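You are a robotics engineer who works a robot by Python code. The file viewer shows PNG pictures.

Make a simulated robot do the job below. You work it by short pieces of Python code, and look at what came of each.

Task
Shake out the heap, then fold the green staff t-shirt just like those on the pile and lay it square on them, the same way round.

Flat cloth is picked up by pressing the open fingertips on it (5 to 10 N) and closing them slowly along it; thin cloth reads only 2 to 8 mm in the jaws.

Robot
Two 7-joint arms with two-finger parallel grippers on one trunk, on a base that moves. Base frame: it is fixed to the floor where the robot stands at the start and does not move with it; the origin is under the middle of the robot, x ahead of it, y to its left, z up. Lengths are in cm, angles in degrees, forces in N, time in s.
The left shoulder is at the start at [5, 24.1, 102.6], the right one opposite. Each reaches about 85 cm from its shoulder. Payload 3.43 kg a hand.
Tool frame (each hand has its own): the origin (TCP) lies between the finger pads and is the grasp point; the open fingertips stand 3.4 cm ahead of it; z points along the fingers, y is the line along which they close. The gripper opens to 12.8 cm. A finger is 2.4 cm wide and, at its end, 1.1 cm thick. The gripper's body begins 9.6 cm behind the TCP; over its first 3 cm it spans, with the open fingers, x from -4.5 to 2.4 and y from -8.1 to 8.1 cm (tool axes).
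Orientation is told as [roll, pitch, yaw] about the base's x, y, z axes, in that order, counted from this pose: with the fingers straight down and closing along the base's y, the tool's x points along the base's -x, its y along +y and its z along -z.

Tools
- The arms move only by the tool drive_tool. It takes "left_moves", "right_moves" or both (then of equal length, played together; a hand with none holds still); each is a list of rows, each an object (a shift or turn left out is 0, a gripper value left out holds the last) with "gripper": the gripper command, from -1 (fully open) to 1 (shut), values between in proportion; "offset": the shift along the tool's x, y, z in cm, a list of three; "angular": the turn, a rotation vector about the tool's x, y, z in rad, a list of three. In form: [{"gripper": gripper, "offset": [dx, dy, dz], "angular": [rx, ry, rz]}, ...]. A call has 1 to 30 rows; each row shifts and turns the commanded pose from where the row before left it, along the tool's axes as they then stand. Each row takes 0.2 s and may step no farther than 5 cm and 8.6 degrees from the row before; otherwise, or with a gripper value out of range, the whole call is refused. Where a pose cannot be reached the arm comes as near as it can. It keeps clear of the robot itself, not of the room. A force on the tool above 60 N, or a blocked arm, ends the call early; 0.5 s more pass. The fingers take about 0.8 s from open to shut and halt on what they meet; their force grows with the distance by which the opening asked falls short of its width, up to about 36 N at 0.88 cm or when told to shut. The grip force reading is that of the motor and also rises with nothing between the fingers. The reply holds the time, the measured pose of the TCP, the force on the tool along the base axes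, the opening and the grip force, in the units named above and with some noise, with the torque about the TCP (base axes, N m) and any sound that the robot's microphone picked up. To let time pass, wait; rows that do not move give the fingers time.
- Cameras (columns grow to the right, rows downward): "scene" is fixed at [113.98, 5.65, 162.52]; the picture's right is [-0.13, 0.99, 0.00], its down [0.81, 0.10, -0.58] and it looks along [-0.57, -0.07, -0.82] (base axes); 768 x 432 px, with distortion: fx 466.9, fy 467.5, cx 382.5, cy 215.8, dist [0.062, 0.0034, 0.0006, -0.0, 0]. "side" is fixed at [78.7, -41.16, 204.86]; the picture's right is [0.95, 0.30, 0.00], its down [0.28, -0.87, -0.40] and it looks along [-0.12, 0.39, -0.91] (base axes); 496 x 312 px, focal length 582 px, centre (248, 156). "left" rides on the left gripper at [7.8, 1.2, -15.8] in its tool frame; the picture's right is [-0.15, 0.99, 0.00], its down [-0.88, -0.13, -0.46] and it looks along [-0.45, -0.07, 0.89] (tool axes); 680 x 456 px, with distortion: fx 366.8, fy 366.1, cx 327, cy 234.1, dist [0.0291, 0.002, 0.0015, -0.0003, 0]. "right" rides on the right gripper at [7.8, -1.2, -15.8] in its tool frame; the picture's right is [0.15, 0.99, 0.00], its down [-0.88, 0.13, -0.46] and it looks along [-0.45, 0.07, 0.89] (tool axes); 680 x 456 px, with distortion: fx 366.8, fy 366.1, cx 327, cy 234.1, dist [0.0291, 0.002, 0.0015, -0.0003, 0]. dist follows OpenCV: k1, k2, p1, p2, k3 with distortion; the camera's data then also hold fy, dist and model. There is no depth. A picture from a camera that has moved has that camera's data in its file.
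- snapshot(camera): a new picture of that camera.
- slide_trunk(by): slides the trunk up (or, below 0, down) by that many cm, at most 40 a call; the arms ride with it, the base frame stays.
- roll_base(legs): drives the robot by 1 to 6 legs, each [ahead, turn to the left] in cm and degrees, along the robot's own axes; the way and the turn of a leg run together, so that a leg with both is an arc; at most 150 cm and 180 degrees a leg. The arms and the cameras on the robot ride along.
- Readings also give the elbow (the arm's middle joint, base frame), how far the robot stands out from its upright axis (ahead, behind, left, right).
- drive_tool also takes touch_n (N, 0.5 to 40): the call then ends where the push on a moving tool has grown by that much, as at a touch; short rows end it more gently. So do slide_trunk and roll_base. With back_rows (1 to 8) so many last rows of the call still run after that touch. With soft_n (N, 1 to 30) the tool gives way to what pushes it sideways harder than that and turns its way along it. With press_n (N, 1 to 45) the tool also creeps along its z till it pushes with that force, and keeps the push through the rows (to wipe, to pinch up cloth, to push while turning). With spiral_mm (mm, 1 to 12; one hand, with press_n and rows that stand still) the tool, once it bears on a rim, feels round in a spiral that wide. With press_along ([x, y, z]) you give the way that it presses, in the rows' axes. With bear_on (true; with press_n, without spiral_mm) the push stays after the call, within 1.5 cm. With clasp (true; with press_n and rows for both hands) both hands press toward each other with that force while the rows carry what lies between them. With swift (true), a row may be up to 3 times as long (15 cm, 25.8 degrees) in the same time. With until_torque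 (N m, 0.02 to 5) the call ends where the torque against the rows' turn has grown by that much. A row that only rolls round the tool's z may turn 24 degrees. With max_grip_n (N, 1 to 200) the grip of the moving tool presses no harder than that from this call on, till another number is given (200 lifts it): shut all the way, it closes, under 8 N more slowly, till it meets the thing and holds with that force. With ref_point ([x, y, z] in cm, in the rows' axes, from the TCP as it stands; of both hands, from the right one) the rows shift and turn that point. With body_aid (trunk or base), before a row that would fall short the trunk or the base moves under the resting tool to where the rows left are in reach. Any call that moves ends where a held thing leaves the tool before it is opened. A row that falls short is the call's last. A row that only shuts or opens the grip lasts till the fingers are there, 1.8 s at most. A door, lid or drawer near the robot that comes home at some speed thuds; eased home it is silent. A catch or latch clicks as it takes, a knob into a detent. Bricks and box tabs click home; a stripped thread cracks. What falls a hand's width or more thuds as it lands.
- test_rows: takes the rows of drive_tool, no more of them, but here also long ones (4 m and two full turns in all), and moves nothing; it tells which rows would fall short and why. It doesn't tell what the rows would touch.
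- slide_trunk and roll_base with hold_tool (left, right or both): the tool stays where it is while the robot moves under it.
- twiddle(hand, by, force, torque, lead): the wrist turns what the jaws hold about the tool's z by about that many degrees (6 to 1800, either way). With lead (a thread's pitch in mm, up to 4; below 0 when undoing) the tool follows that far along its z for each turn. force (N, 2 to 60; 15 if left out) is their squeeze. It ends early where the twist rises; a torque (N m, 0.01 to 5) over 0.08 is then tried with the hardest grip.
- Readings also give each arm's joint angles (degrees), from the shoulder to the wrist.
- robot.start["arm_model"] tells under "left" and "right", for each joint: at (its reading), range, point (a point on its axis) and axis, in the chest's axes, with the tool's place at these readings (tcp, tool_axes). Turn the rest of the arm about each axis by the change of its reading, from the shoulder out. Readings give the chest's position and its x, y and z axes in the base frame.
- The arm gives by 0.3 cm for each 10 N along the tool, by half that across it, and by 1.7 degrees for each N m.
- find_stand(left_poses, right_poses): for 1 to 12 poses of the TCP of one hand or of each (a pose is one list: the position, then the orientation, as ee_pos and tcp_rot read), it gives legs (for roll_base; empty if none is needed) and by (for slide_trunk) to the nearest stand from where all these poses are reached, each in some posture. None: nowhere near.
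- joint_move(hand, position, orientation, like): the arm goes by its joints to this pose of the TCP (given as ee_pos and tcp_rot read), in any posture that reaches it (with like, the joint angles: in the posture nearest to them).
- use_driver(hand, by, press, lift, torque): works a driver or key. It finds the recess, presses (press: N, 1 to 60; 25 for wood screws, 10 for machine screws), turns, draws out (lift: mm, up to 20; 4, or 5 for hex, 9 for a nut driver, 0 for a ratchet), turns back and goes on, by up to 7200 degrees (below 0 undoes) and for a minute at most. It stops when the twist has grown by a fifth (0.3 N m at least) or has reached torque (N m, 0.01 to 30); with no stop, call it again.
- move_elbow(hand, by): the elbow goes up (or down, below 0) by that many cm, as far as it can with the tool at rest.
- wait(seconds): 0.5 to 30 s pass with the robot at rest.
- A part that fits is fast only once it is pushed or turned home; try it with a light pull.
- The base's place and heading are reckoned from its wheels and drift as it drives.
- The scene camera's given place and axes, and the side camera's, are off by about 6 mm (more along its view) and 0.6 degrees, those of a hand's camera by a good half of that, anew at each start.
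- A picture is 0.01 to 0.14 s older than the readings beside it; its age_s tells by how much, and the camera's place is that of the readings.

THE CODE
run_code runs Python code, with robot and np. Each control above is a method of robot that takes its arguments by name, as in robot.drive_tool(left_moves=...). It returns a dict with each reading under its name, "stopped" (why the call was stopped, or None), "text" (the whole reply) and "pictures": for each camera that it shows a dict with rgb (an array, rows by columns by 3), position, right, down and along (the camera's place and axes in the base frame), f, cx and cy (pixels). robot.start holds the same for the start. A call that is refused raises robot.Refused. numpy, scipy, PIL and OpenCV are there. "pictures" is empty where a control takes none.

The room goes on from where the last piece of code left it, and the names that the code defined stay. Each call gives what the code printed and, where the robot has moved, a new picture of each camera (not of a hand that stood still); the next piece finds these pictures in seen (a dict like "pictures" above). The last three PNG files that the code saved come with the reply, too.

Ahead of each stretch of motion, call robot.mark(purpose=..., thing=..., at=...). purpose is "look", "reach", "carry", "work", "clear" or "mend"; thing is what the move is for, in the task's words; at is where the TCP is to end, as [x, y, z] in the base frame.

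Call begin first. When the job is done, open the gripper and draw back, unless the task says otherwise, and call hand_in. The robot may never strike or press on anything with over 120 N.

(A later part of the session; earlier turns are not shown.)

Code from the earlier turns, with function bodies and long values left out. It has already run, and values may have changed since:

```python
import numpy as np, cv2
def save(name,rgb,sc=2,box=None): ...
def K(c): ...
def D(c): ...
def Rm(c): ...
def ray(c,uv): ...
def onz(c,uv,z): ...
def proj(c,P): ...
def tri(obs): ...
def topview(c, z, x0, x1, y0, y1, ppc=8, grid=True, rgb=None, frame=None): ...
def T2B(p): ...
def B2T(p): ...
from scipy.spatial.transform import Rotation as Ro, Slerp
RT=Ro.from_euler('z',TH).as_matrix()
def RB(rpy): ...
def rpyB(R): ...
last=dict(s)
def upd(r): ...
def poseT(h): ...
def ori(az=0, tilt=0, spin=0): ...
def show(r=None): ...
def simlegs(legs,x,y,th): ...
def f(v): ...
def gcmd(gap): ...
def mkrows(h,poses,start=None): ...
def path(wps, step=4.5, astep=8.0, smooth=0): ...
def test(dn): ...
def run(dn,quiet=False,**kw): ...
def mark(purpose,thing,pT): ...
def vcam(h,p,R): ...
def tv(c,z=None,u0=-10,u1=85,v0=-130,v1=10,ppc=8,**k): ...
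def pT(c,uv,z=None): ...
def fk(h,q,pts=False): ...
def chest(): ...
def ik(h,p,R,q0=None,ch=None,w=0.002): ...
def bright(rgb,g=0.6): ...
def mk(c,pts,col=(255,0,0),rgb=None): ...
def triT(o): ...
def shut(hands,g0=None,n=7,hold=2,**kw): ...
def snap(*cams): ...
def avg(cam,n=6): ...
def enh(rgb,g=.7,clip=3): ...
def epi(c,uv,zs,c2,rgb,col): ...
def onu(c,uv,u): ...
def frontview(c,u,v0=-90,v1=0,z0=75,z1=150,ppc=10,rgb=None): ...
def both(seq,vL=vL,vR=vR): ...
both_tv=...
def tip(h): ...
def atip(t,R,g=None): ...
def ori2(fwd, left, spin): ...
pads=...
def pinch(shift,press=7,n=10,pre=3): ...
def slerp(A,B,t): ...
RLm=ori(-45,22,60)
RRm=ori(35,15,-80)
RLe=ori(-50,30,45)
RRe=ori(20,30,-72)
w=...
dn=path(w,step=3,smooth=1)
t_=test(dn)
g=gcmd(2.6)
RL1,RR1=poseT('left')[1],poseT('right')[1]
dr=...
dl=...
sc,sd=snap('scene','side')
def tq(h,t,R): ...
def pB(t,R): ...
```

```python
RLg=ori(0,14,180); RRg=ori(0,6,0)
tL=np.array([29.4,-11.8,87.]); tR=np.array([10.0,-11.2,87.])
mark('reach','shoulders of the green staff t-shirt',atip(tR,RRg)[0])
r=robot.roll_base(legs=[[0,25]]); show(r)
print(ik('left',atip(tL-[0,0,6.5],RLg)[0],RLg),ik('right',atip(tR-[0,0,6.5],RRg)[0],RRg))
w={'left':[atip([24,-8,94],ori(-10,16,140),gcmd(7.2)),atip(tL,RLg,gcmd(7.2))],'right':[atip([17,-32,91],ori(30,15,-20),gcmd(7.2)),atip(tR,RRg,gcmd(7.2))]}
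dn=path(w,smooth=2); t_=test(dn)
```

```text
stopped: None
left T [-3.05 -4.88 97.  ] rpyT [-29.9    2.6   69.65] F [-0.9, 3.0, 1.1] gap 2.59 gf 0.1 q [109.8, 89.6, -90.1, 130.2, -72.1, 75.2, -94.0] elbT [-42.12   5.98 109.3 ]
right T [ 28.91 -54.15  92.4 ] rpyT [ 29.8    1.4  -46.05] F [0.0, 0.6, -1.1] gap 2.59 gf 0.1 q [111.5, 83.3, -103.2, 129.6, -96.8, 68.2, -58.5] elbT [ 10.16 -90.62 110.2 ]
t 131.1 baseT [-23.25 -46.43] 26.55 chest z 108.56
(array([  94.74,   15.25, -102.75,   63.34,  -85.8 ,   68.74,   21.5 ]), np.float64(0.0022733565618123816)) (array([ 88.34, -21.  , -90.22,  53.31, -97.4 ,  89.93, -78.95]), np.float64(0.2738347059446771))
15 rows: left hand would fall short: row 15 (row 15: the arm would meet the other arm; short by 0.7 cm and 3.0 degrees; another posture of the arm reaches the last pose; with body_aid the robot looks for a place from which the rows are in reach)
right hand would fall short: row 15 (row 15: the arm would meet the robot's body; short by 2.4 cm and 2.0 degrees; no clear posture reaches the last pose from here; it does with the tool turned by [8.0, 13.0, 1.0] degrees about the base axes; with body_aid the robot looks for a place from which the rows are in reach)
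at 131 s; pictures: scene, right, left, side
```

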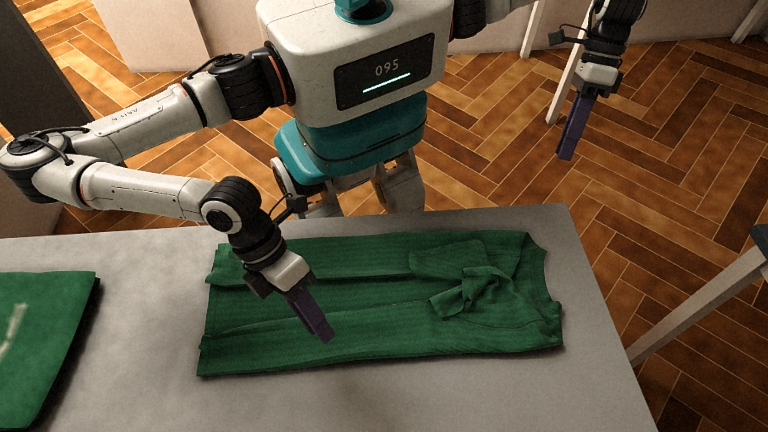

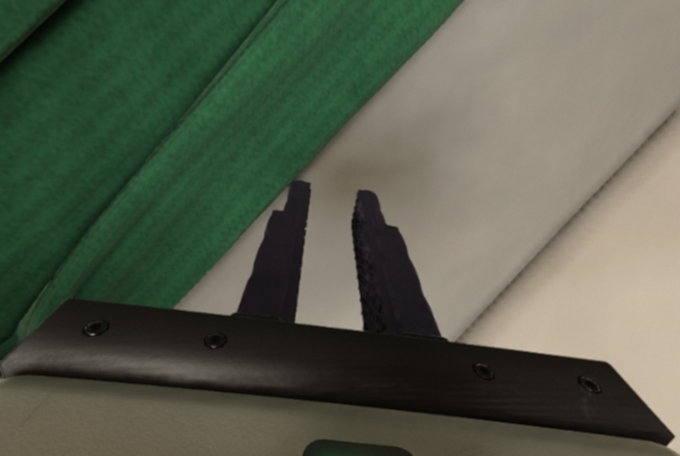

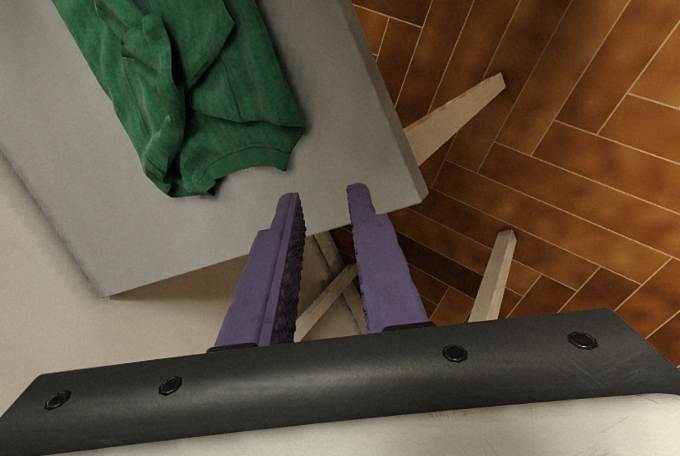

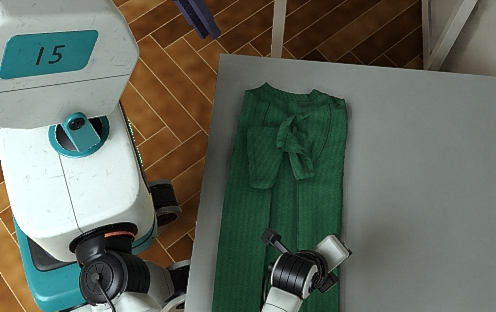

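```python
res=[]
for aR,tR_ in ((15,5),(30,8),(30,15),(45,10),(45,18),(45,25)):
    for aL,tL_ in ((25,18),(35,22),(45,28)):
        RL_=ori(-aL,tL_,180-aL); RR_=ori(aR,tR_,aR)
        dn={'left':[atip([24,-4,94],RL_,0.),atip([29.4,-11.8,87],RL_,0.),atip([29.4,-11.8,80.5],RL_,0.)],'right':[atip([17,-32,91],RR_,0.),atip([10,-11.2,87],RR_,0.),atip([10,-11.2,80.5],RR_,0.)]}
        t=robot.test_rows(**{h+'_moves':mkrows(h,dn[h]) for h in dn})['text']
        print(aR,tR_,aL,tL_,' | '.join(x[:125] for x in t.split('\n')))
```

```text
15 5 25 18 right hand would fall short: row 2, 3 (row 2: the arm would meet the robot's body; short by 1.7 cm and 0.0 degrees; no clear 
15 5 35 22 right hand would fall short: row 2, 3 (row 2: the arm would meet the robot's body; short by 1.7 cm and 0.0 degrees; no clear 
15 5 45 28 right hand would fall short: row 2, 3 (row 2: the arm would meet the robot's body; short by 1.7 cm and 0.0 degrees; no clear 
30 8 25 18 right hand would fall short: row 2 (row 2: the arm would meet the robot's body; short by 0.6 cm and 0.0 degrees; another post
30 8 35 22 right hand would fall short: row 2 (row 2: the arm would meet the robot's body; short by 0.6 cm and 0.0 degrees; another post
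30 8 45 28 right hand would fall short: row 2 (row 2: the arm would meet the robot's body; short by 0.6 cm and 0.0 degrees; another post
30 15 25 18 every row is in reach
30 15 35 22 every row is in reach
30 15 45 28 every row is in reach
45 10 25 18 every row is in reach
45 10 35 22 every row is in reach
45 10 45 28 every row is in reach
45 18 25 18 every row is in reach
45 18 35 22 every row is in reach
45 18 45 28 every row is in reach
45 25 25 18 every row is in reach
45 25 35 22 every row is in reach
45 25 45 28 every row is in reach
at 131 s; pictures: scene, side
```

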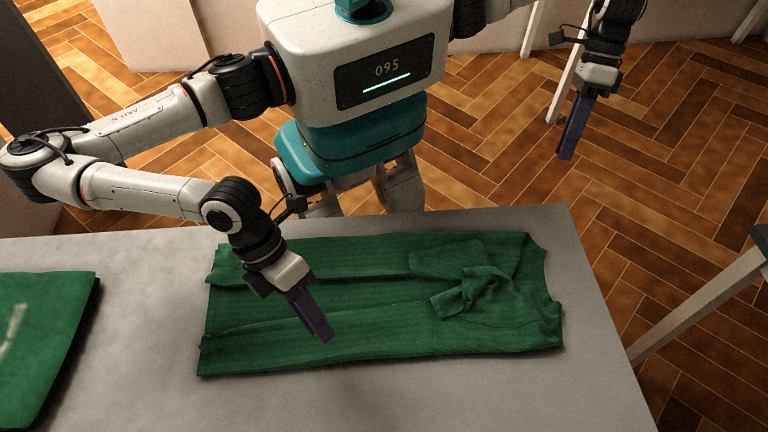

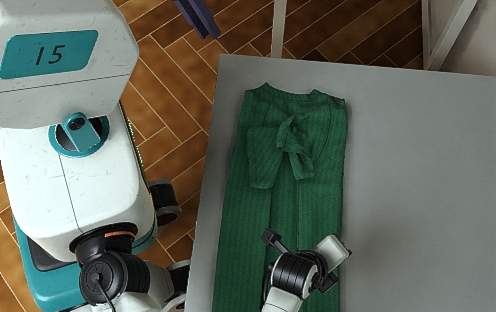

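```python
RLg=ori(-25,19,155); RRg=ori(32,15,32)
tL=np.array([29.5,-12.1,86.]); tR=np.array([9.7,-11.5,86.])
w={'left':[atip([21,-5,93],slerp(poseT('left')[1],RLg,.65),gcmd(7.2)),atip(tL,RLg,gcmd(7.2))],'right':[atip([16,-27,89],slerp(poseT('right')[1],RRg,.65),gcmd(7.2)),atip(tR,RRg,gcmd(7.2))]}
dn=path(w,smooth=2); t_=test(dn)
if 'every row' in t_['text']:
    r=run(dn)
    sc,sd,lc,rc=snap('scene','side','left','right')
    save('a.png',mk(lc,pads(tL,RLg,7.2,79.8),rgb=bright(lc['rgb'],.65)),2); save('b.png',mk(rc,pads(tR,RRg,7.2,79.8),rgb=bright(rc['rgb'],.65)),2)
```

```text
11 rows: every row is in reach
stopped: None
left T [ 28.47 -11.66  89.16] rpyT [  0.2   18.8  155.25] F [1.2, 2.2, 0.0] gap 7.17 gf 0.0 q [97.9, 20.2, -98.9, 64.9, -77.9, 69.0, -8.2] elbT [ -7.71  -1.45 112.4 ]
right T [  8.89 -11.95  89.27] rpyT [  0.   -14.7   31.95] F [1.0, -1.1, -1.3] gap 7.17 gf 0.1 q [103.7, -15.6, -98.8, 70.4, -87.9, 80.3, -99.1] elbT [ 12.54 -43.71 115.2 ]
t 133.8 baseT [-23.25 -46.43] 26.55 chest z 108.56
at 134 s; pictures: scene, right, left, side, a.png, b.png
```

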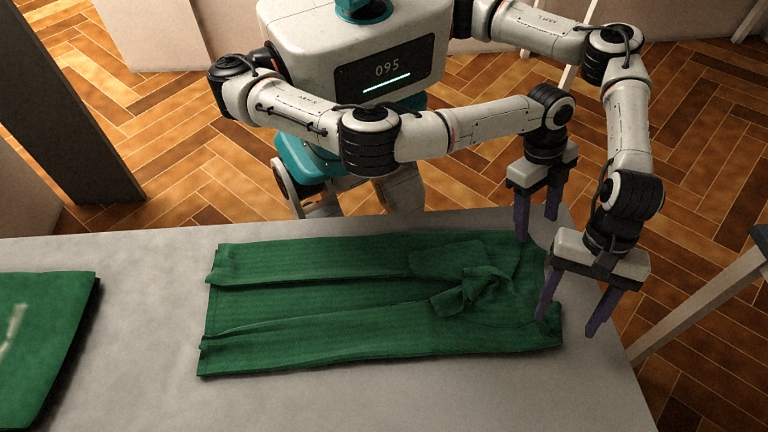

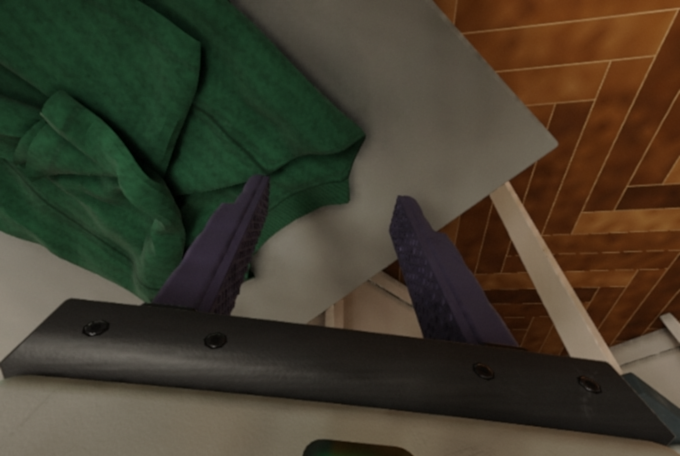

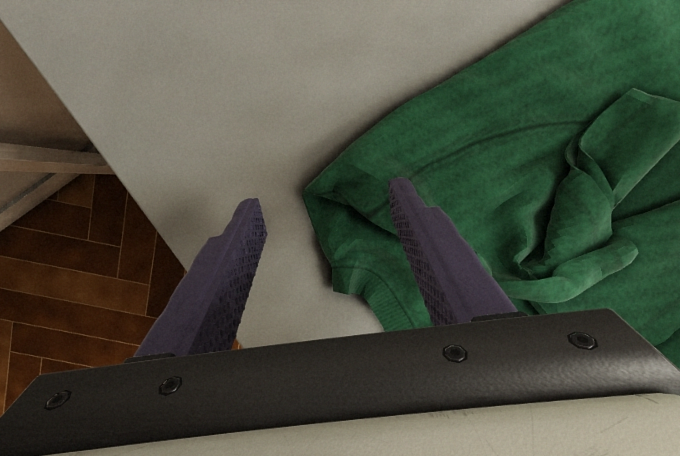

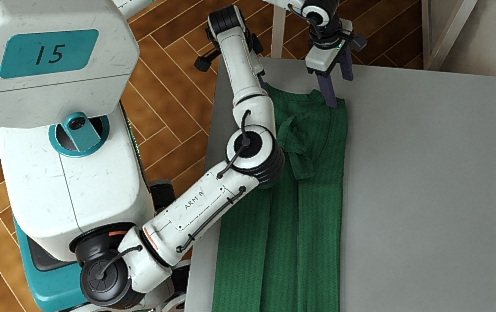

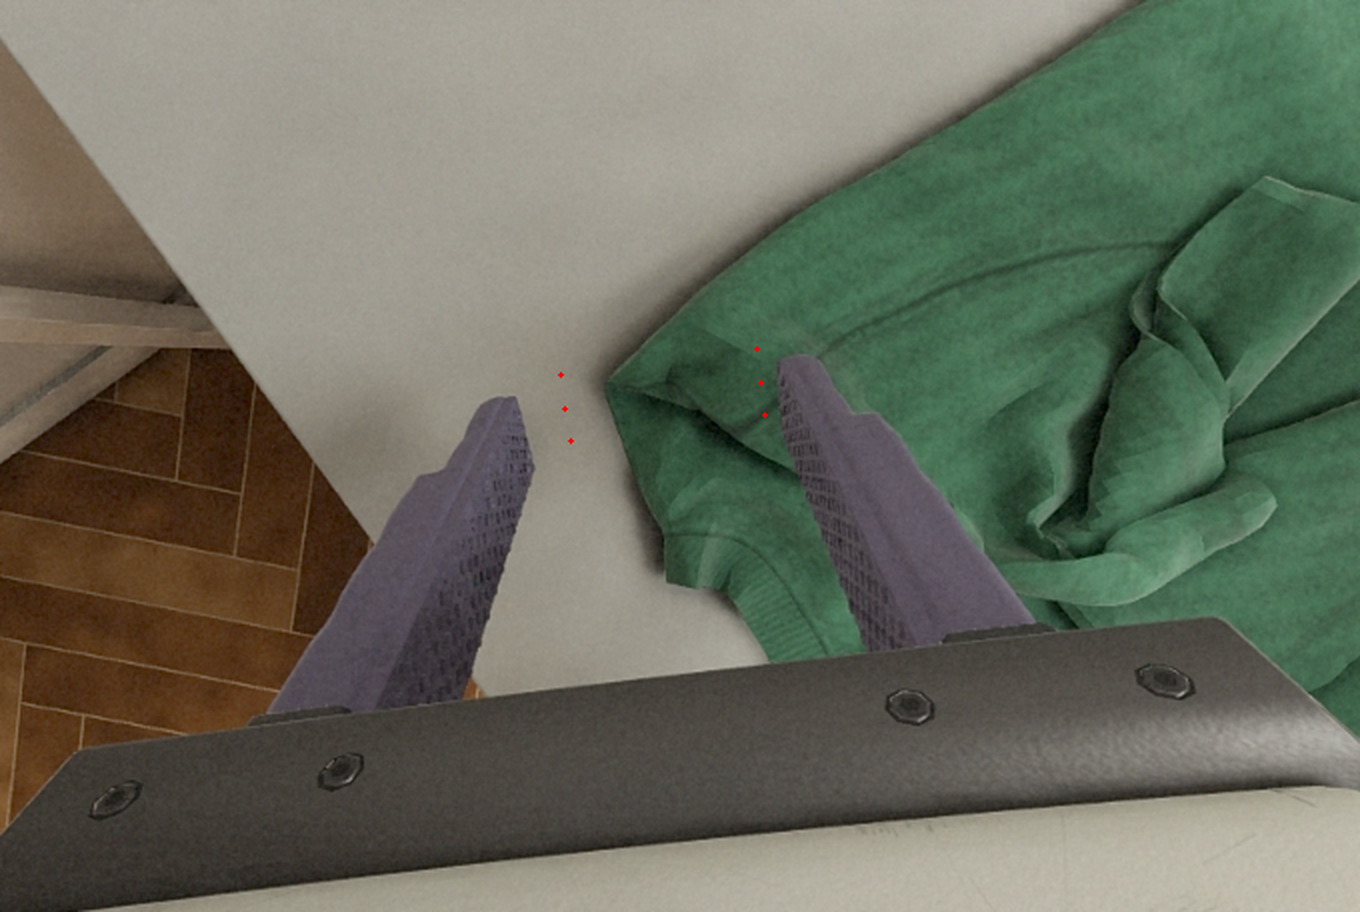

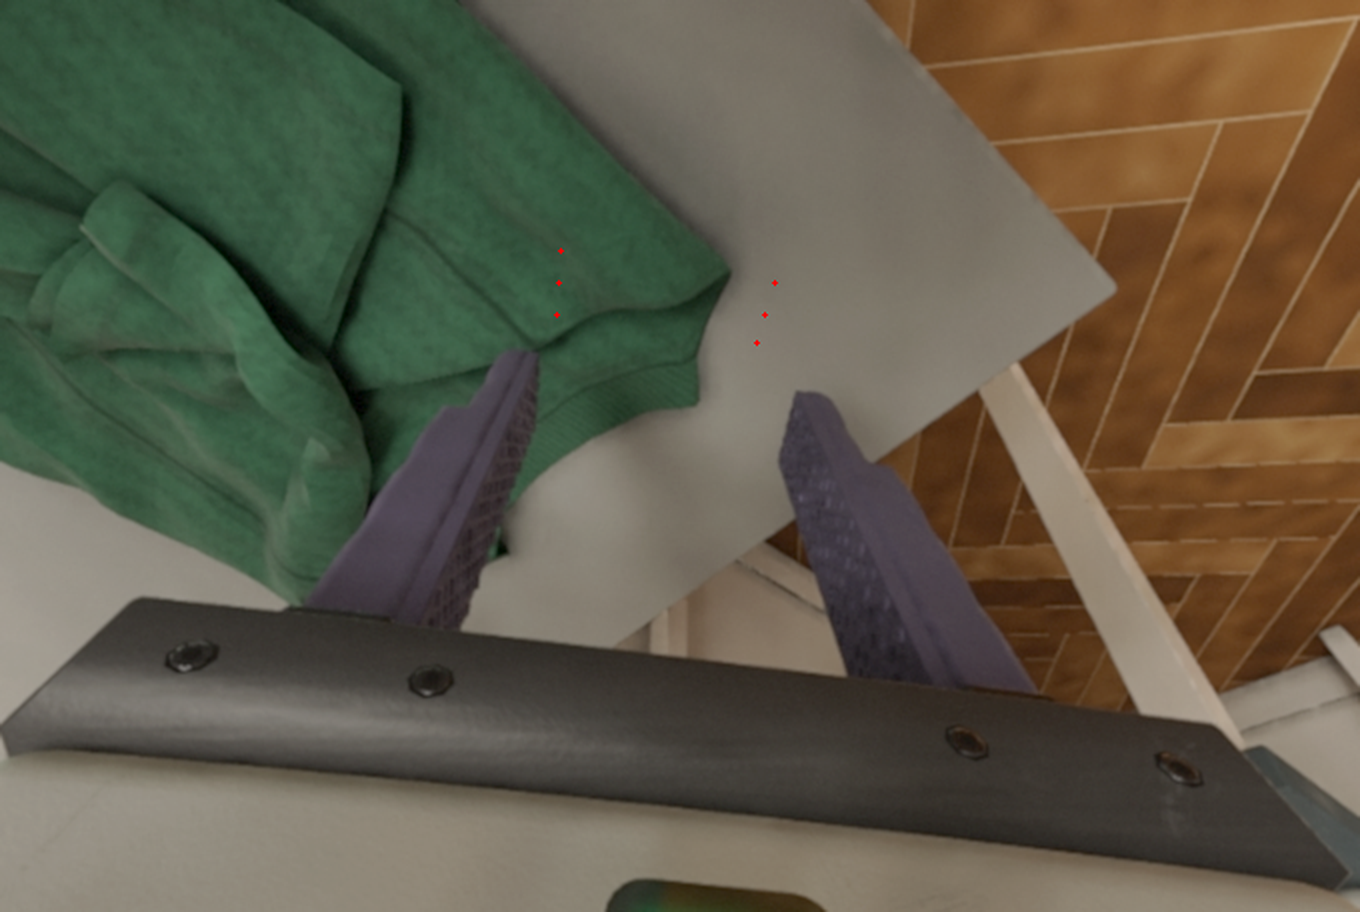

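```python
tL=np.array([29.2,-12.2,81.9]); tR=np.array([10.0,-11.5,81.8])
dn=path({'left':[atip(tL,RLg)],'right':[atip(tR,RRg)]},step=2.2); r=run(dn,quiet=True)
d=np.array([0,0,-2.1])
dn=path({'left':[atip(tL+d,RLg)],'right':[atip(tR+d,RRg)]},step=0.3); r=run(dn,touch_n=5)
print(tip('left'),tip('right'),RLg[:,1],RRg[:,1])
if r['stopped']:
    mark('work','pinch the shoulders of the green staff t-shirt',poseT('left')[0])
    # tool y of the left hand points inward, that of the right hand outward
    r=pinch({'left':[0,2.6*np.sign(-RLg[1,1]),0],'right':[0,2.6*np.sign(-RRg[1,1]),0]},press=8,n=11,pre=4)
    print(tip('left'),tip('right'))
```

```text
stopped: stopped in row 6 (right hand): the force on the tool changed by as much as was asked; the commanded pose now lies on the row's line, as far along as the tool got
left T [ 28.18 -11.73  84.02] rpyT [  0.1   19.   155.05] F [-0.2, 1.3, 1.4] gap 7.17 gf 0.1 q [93.3, 20.8, -100.5, 66.3, -80.8, 63.9, -7.7] elbT [ -7.75  -1.13 109.9 ]
right T [  9.31 -11.92  84.  ] rpyT [ -0.2  -15.4   31.95] F [0.5, -1.1, 1.4] gap 7.17 gf 0.0 q [98.9, -16.2, -103.6, 70.7, -92.0, 75.7, -97.2] elbT [ 12.74 -43.24 112.6 ]
t 137.3 baseT [-23.25 -46.43] 26.55 chest z 108.56
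[ 29.18 -12.2   80.81] [ 10.08 -11.45  80.72] [-0.42 -0.91 -0.  ] [-0.53  0.85  0.  ]
stopped: None
left T [ 27.38 -14.09  83.91] rpyT [ -0.3   19.5  154.75] F [1.5, 3.8, 8.4] gap 0.35 gf 32.5 q [93.8, 21.1, -101.2, 71.8, -83.0, 62.4, -2.3] elbT [ -7.83  -1.01 110.1 ]
right T [ 10.68 -14.02  83.94] rpyT [  0.4  -15.4   31.95] F [-2.3, 2.9, 8.0] gap 0.38 gf 32.8 q [99.3, -10.9, -104.0, 76.9, -92.8, 74.5, -96.2] elbT [ 14.74 -45.39 113.  ]
t 140.8 baseT [-23.25 -46.42] 26.55 chest z 108.56
[ 28.41 -14.56  80.71] [ 11.43 -13.52  80.66]
at 141 s; pictures: scene, right, left, side
```

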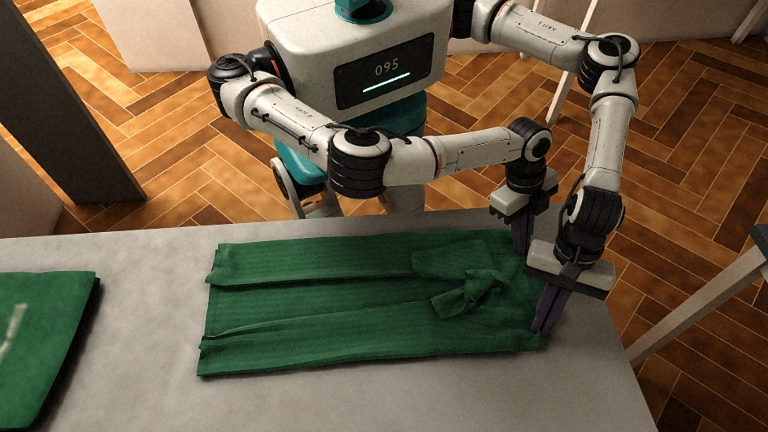

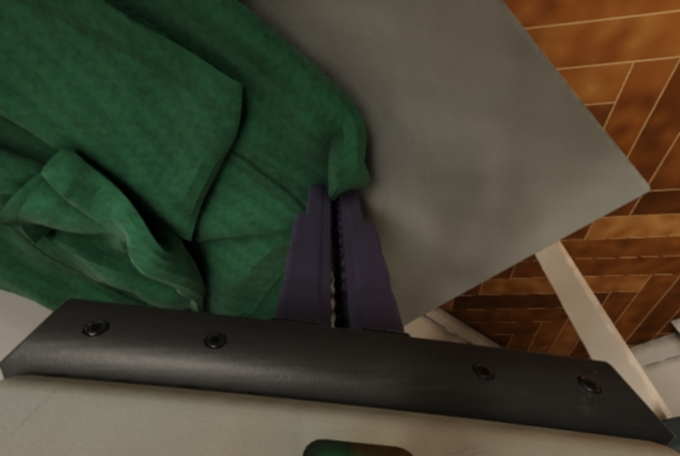

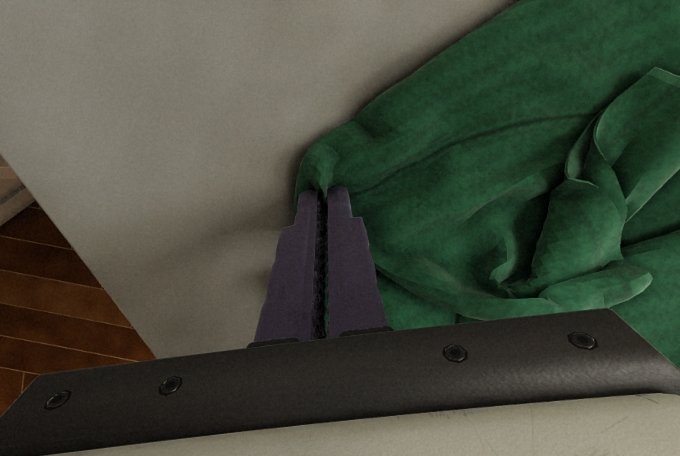

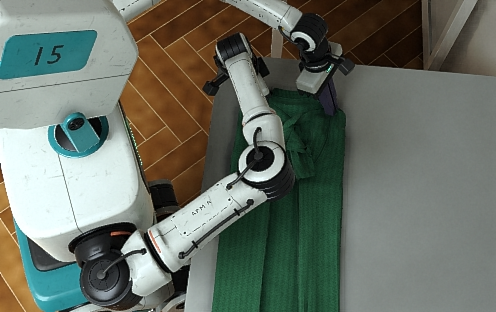

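```python
RLa=ori(-38,33,170); RRa=ori(72,24,5)
RL0,RR0=poseT('left')[1],poseT('right')[1]
w={'left':[atip([28.5,-15.8,84],RL0),atip([28.4,-29,96.3],slerp(RL0,RLa,.55)),atip([28.3,-43,108.6],RLa)],
   'right':[atip([11.1,-14.9,84],RR0),atip([10.3,-28.4,96.3],slerp(RR0,RRa,.55)),atip([10.0,-43,109.2],RRa)]}
dn=path(w,step=[2,3.6,3.6],smooth=1); t_=test(dn)
if 'every row' in t_['text']:
    mark('work','fold the green staff t-shirt in half',w['left'][-1][0]); r=run(dn)
```

```text
14 rows: every row is in reach
stopped: None
left T [ 26.85 -41.91 110.86] rpyT [ 17.    28.5  174.25] F [0.0, 2.0, -0.8] gap 0.35 gf 32.5 q [117.1, -3.4, -84.0, 67.0, -71.6, 71.5, 38.1] elbT [ -3.95 -13.69 122.8 ]
right T [  9.75 -44.2  112.09] rpyT [21.7  -9.1   3.25] F [1.0, 0.2, -0.7] gap 0.35 gf 31.3 q [127.2, 51.3, -72.2, 124.5, -56.6, 92.8, -74.8] elbT [ 16.51 -78.87 121.61]
t 144.4 baseT [-23.25 -46.43] 26.55 chest z 108.56
at 144 s; pictures: scene, right, left, side
```

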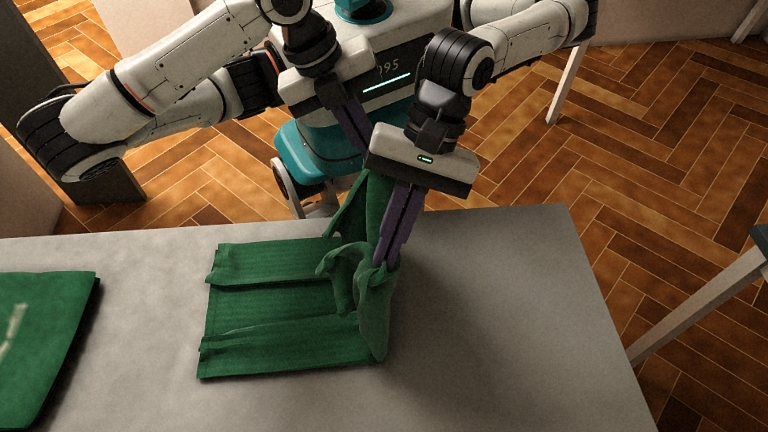

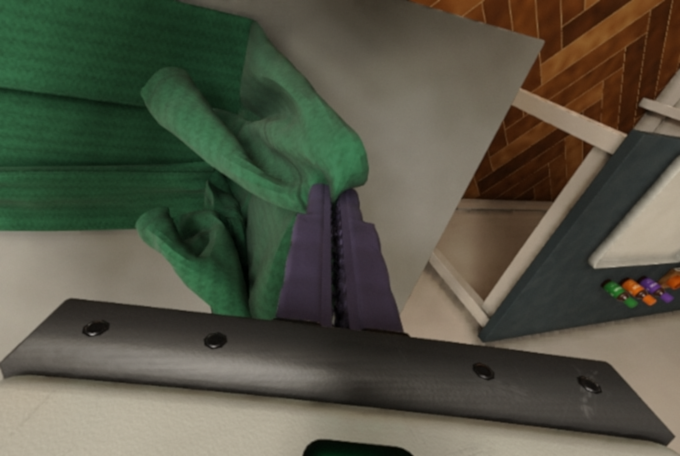

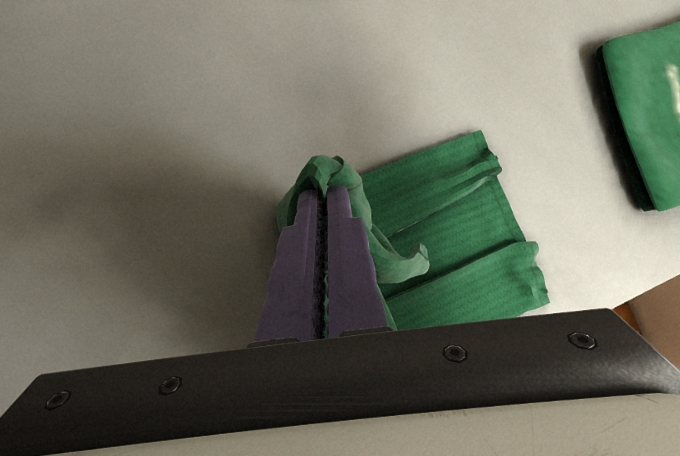

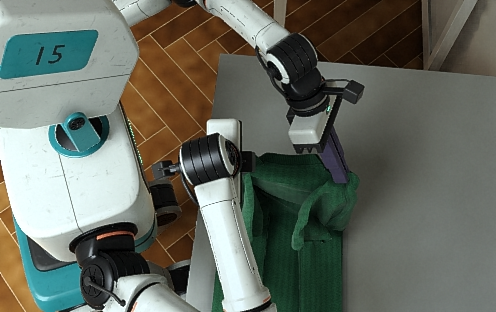

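```python
sc,sd,lc,rc=snap('scene','side','left','right')
save('a.png',enh(sc['rgb'],.55,2),5,(190,160,420,390)); save('b.png',enh(rc['rgb'],.6,2),4,(100,0,400,330)); save('c.png',enh(sd['rgb'],.8,2),6,(205,130,375,312))
for n,o in (('A tip',[(rc,(142,92)),(sc,(324,236))]),('B tip',[(rc,(138,222)),(sc,(316,274)),(sd,(294,249)),(lc,(422,244))]),('B tip',[(rc,(138,222)),(sc,(316,274))])): print(n,triT(o))
```

```text
A tip (array([ 12.  , -52.61,  89.64]), [0.08, 0.08])
B tip (array([ 22.09, -53.6 ,  94.1 ]), [0.54, 0.2, 0.71, 0.33])
B tip (array([ 22.33, -53.29,  94.26]), [0.15, 0.15])
at 147 s; pictures: a.png, b.png, c.png
```

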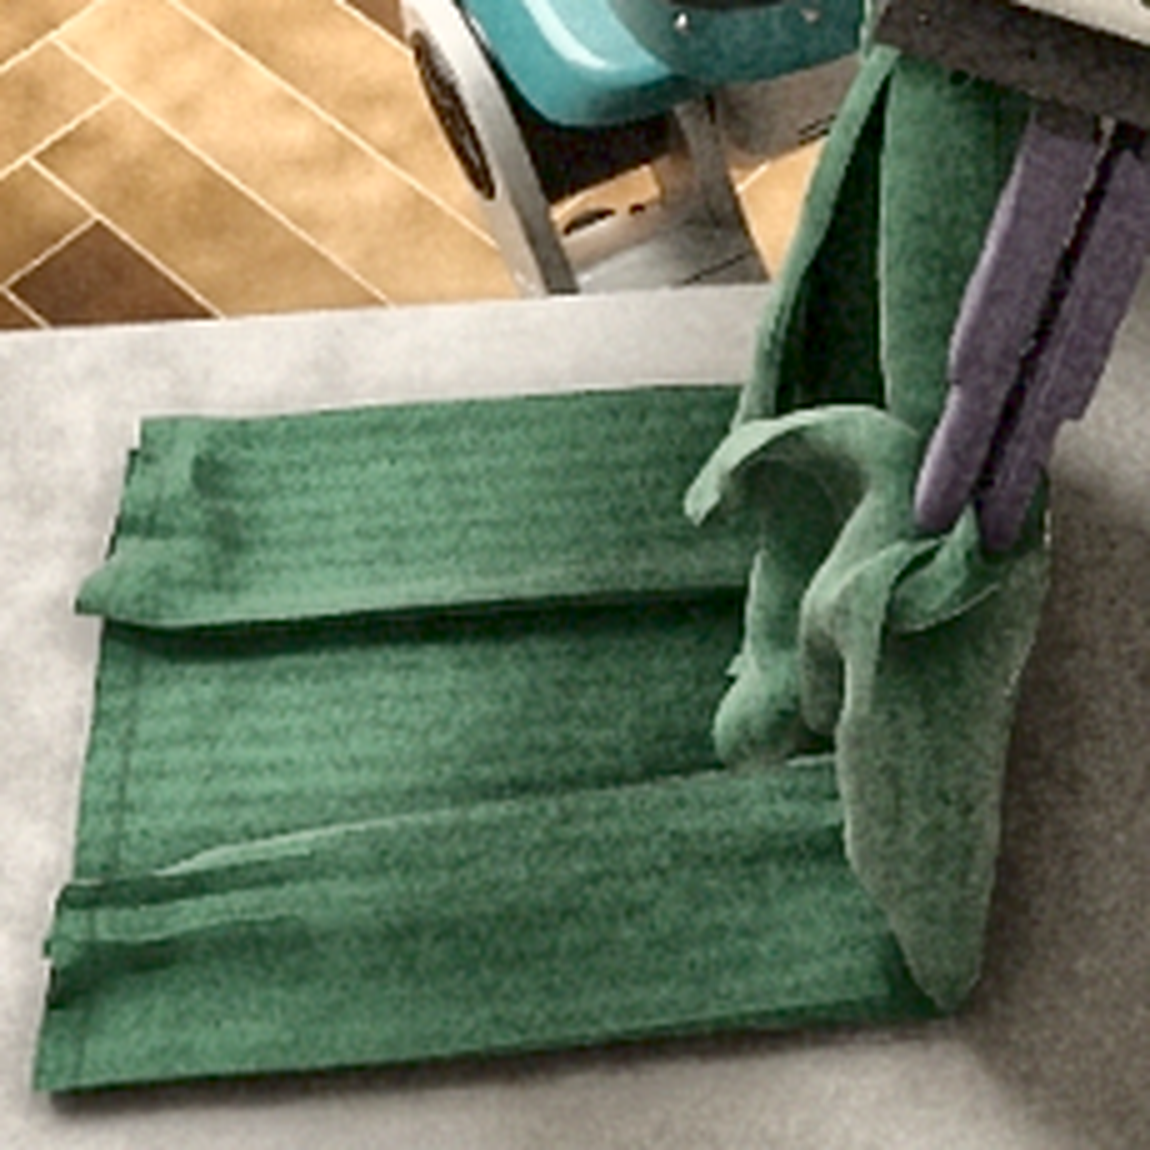

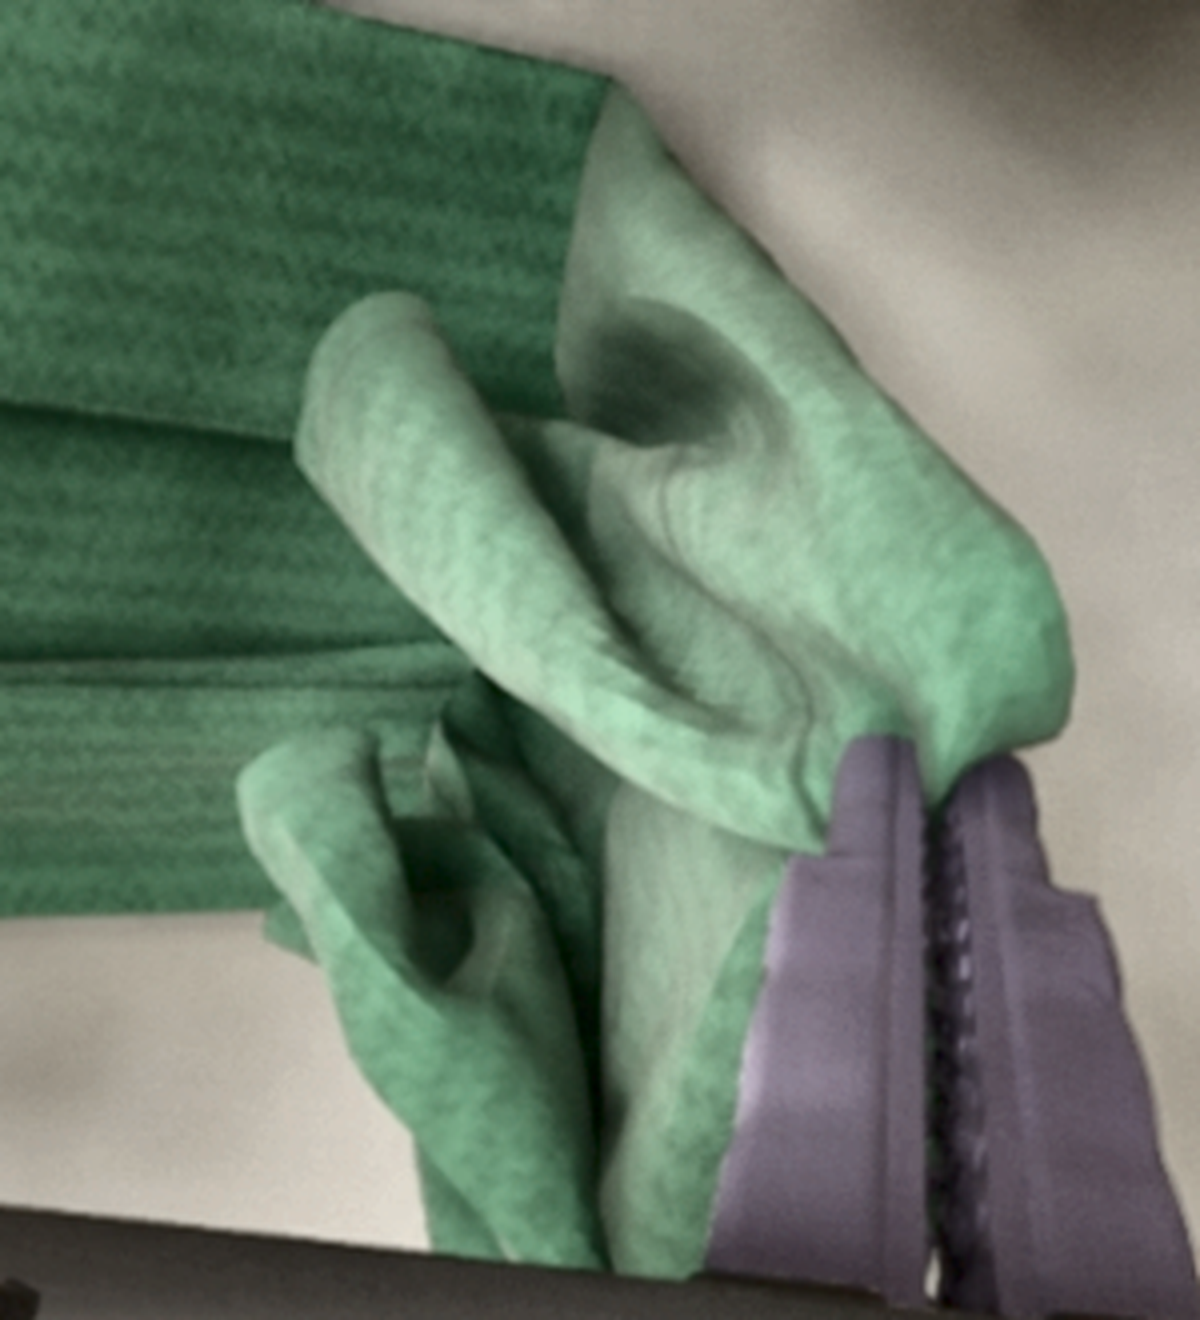

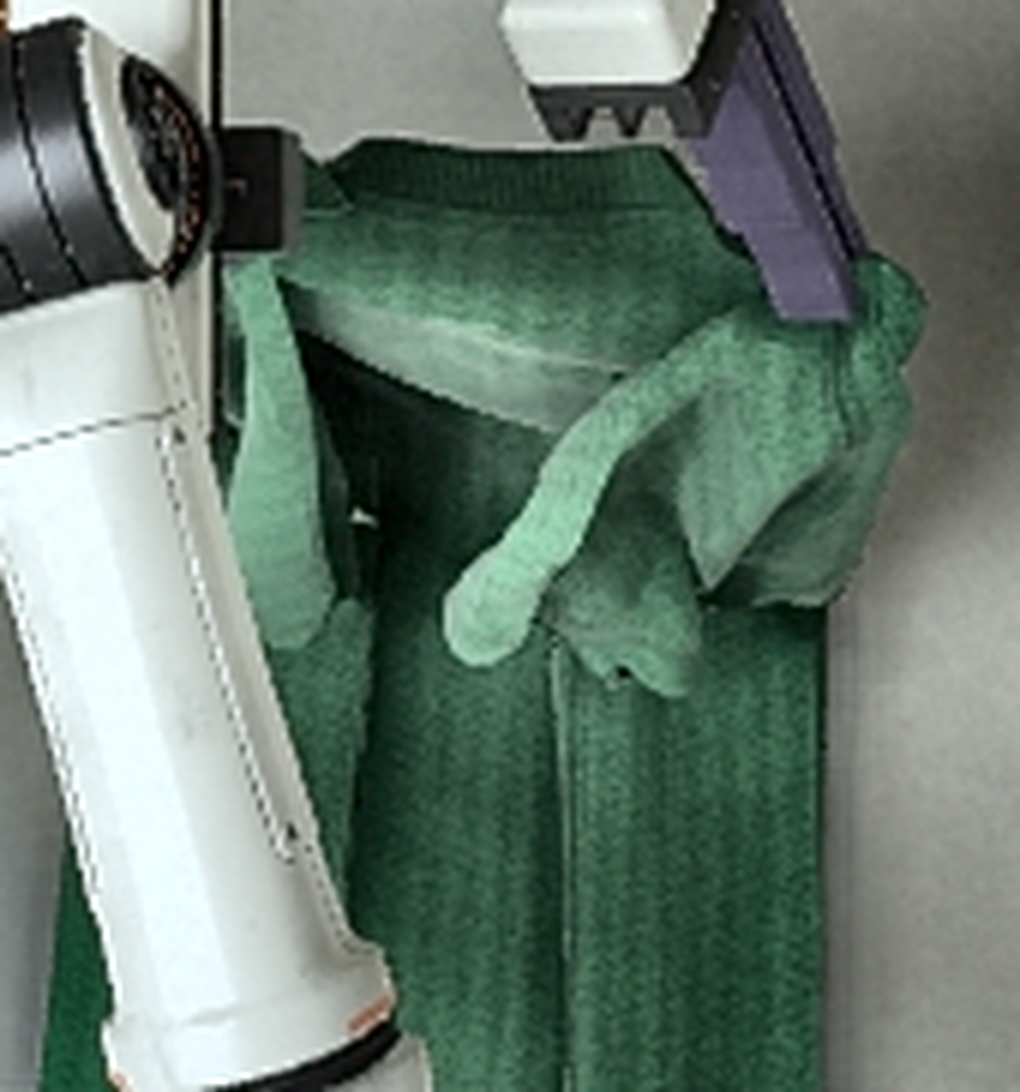

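```python
def chest_at(u,v,psi,z=None):
    return np.array([u,v,last['chest position'][2] if z is None else z]), Ro.from_euler('z',psi,degrees=True).as_matrix()
RLe=ori(-50,22,175); RRe=ori(60,14,-5)
ch=chest_at(-23.0,-46.3,-20)
for h,t,R in (('left',[28.3,-43,108.6],RLa),('left',[28.3,-72,82.5],RLe),('left',[28.3,-79,85],ori(-50,28,175)),('right',[10,-43,109.2],RRa),('right',[10,-72,82.5],RRe),('right',[10,-79,85],RRe)):
    print(h,ik(h,atip(t,R)[0],R,ch=ch))
mark('work','fold the green staff t-shirt in half',poseT('left')[0])
r=robot.roll_base(legs=[[0,-46]],hold_tool='both'); show(r); print(tip('left'),tip('right'))
```

```text
left (array([126.27,  57.88, -86.8 , 115.11, -79.59,  87.17,  70.42]), np.float64(0.0013987547593495616))
left (array([ 100.28,    5.34, -106.47,   76.83,  -91.67,   60.9 ,   89.08]), np.float64(0.0017129988884733577))
left (array([ 100.37,   -4.38, -105.27,   66.09,  -93.44,   58.56,   89.79]), np.float64(0.0016839189307981694))
right (array([ 119.07,    5.17,  -72.12,   92.37,  -60.65,   82.91, -108.55]), np.float64(0.00115910628016455))
right (array([  95.03,   50.21,  -95.57,  119.92,  -85.42,   73.17, -125.95]), np.float64(0.0010125088842204062))
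right (array([  96.64,   58.87,  -92.95,  114.9 ,  -79.97,   78.26, -139.56]), np.float64(0.001221475281760082))
stopped: None
left T [ 26.89 -41.86 110.86] rpyT [ 16.8   28.3  174.45] F [0.7, 0.4, 0.0] gap 0.35 gf 31.6 q [130.5, 56.8, -94.0, 113.6, -78.2, 83.0, 68.5] elbT [ 10.56  -6.4  120.6 ]
right T [  9.73 -44.12 112.08] rpyT [21.7  -9.2   3.45] F [1.2, 0.0, -1.2] gap 0.35 gf 31.4 q [118.3, 4.5, -72.0, 91.1, -62.0, 84.0, -108.7] elbT [ -1.45 -80.2  123.8 ]
t 153.7 baseT [-23.88 -46.43] -19.15 chest z 108.55
[ 28.33 -42.99 107.99] [ 10.16 -42.83 108.96]
at 154 s; pictures: scene, side
```

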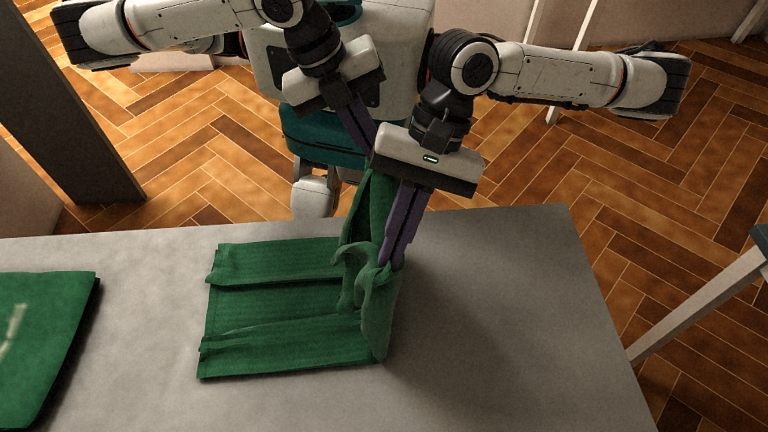

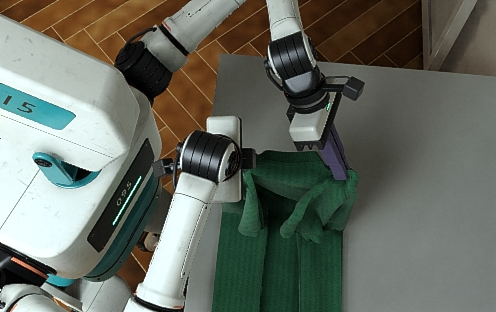

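```python
RLe=ori(-45,16,178); RRe=ori(70,14,-3)
RL0,RR0=poseT('left')[1],poseT('right')[1]
w={'left':[atip([29.6,-52,102],slerp(RL0,RLe,.3)),atip([28.8,-63.5,91.5],slerp(RL0,RLe,.7)),atip([28.3,-70.6,82.9],RLe)],
   'right':[atip([11.3,-52.3,102.6],slerp(RR0,RRe,.3)),atip([10.5,-64.2,92],slerp(RR0,RRe,.7)),atip([10.0,-71.6,82.9],RRe)]}
dn=path(w,step=[3.2,3.0,2.5],smooth=1); t_=test(dn)
if 'every row' in t_['text']:
    mark('work','fold the green staff t-shirt in half',w['left'][-1][0]); r=run(dn)
    sc,sd=snap('scene','side'); both_tv(sc,sd,z=80.8,u0=-5,u1=45,v0=-90,v1=-30,ppc=18)
```

```text
15 rows: every row is in reach
stopped: None
left T [ 27.51 -69.88  86.18] rpyT [ 11.3   11.8  179.25] F [1.7, 1.1, 0.7] gap 0.35 gf 32.5 q [99.9, 2.3, -104.5, 69.4, -86.5, 68.1, 84.8] elbT [ 17.75 -35.91 113.3 ]
right T [  9.69 -72.34  86.26] rpyT [13.6  -3.9  -3.35] F [0.8, 1.1, 0.7] gap 0.35 gf 32.2 q [91.3, 49.3, -90.2, 116.8, -83.3, 77.3, -129.3] elbT [-13.55 -98.93 108.9 ]
t 157.6 baseT [-23.88 -46.43] -19.15 chest z 108.43
at 158 s; pictures: scene, right, left, side, a.png, b.png
```

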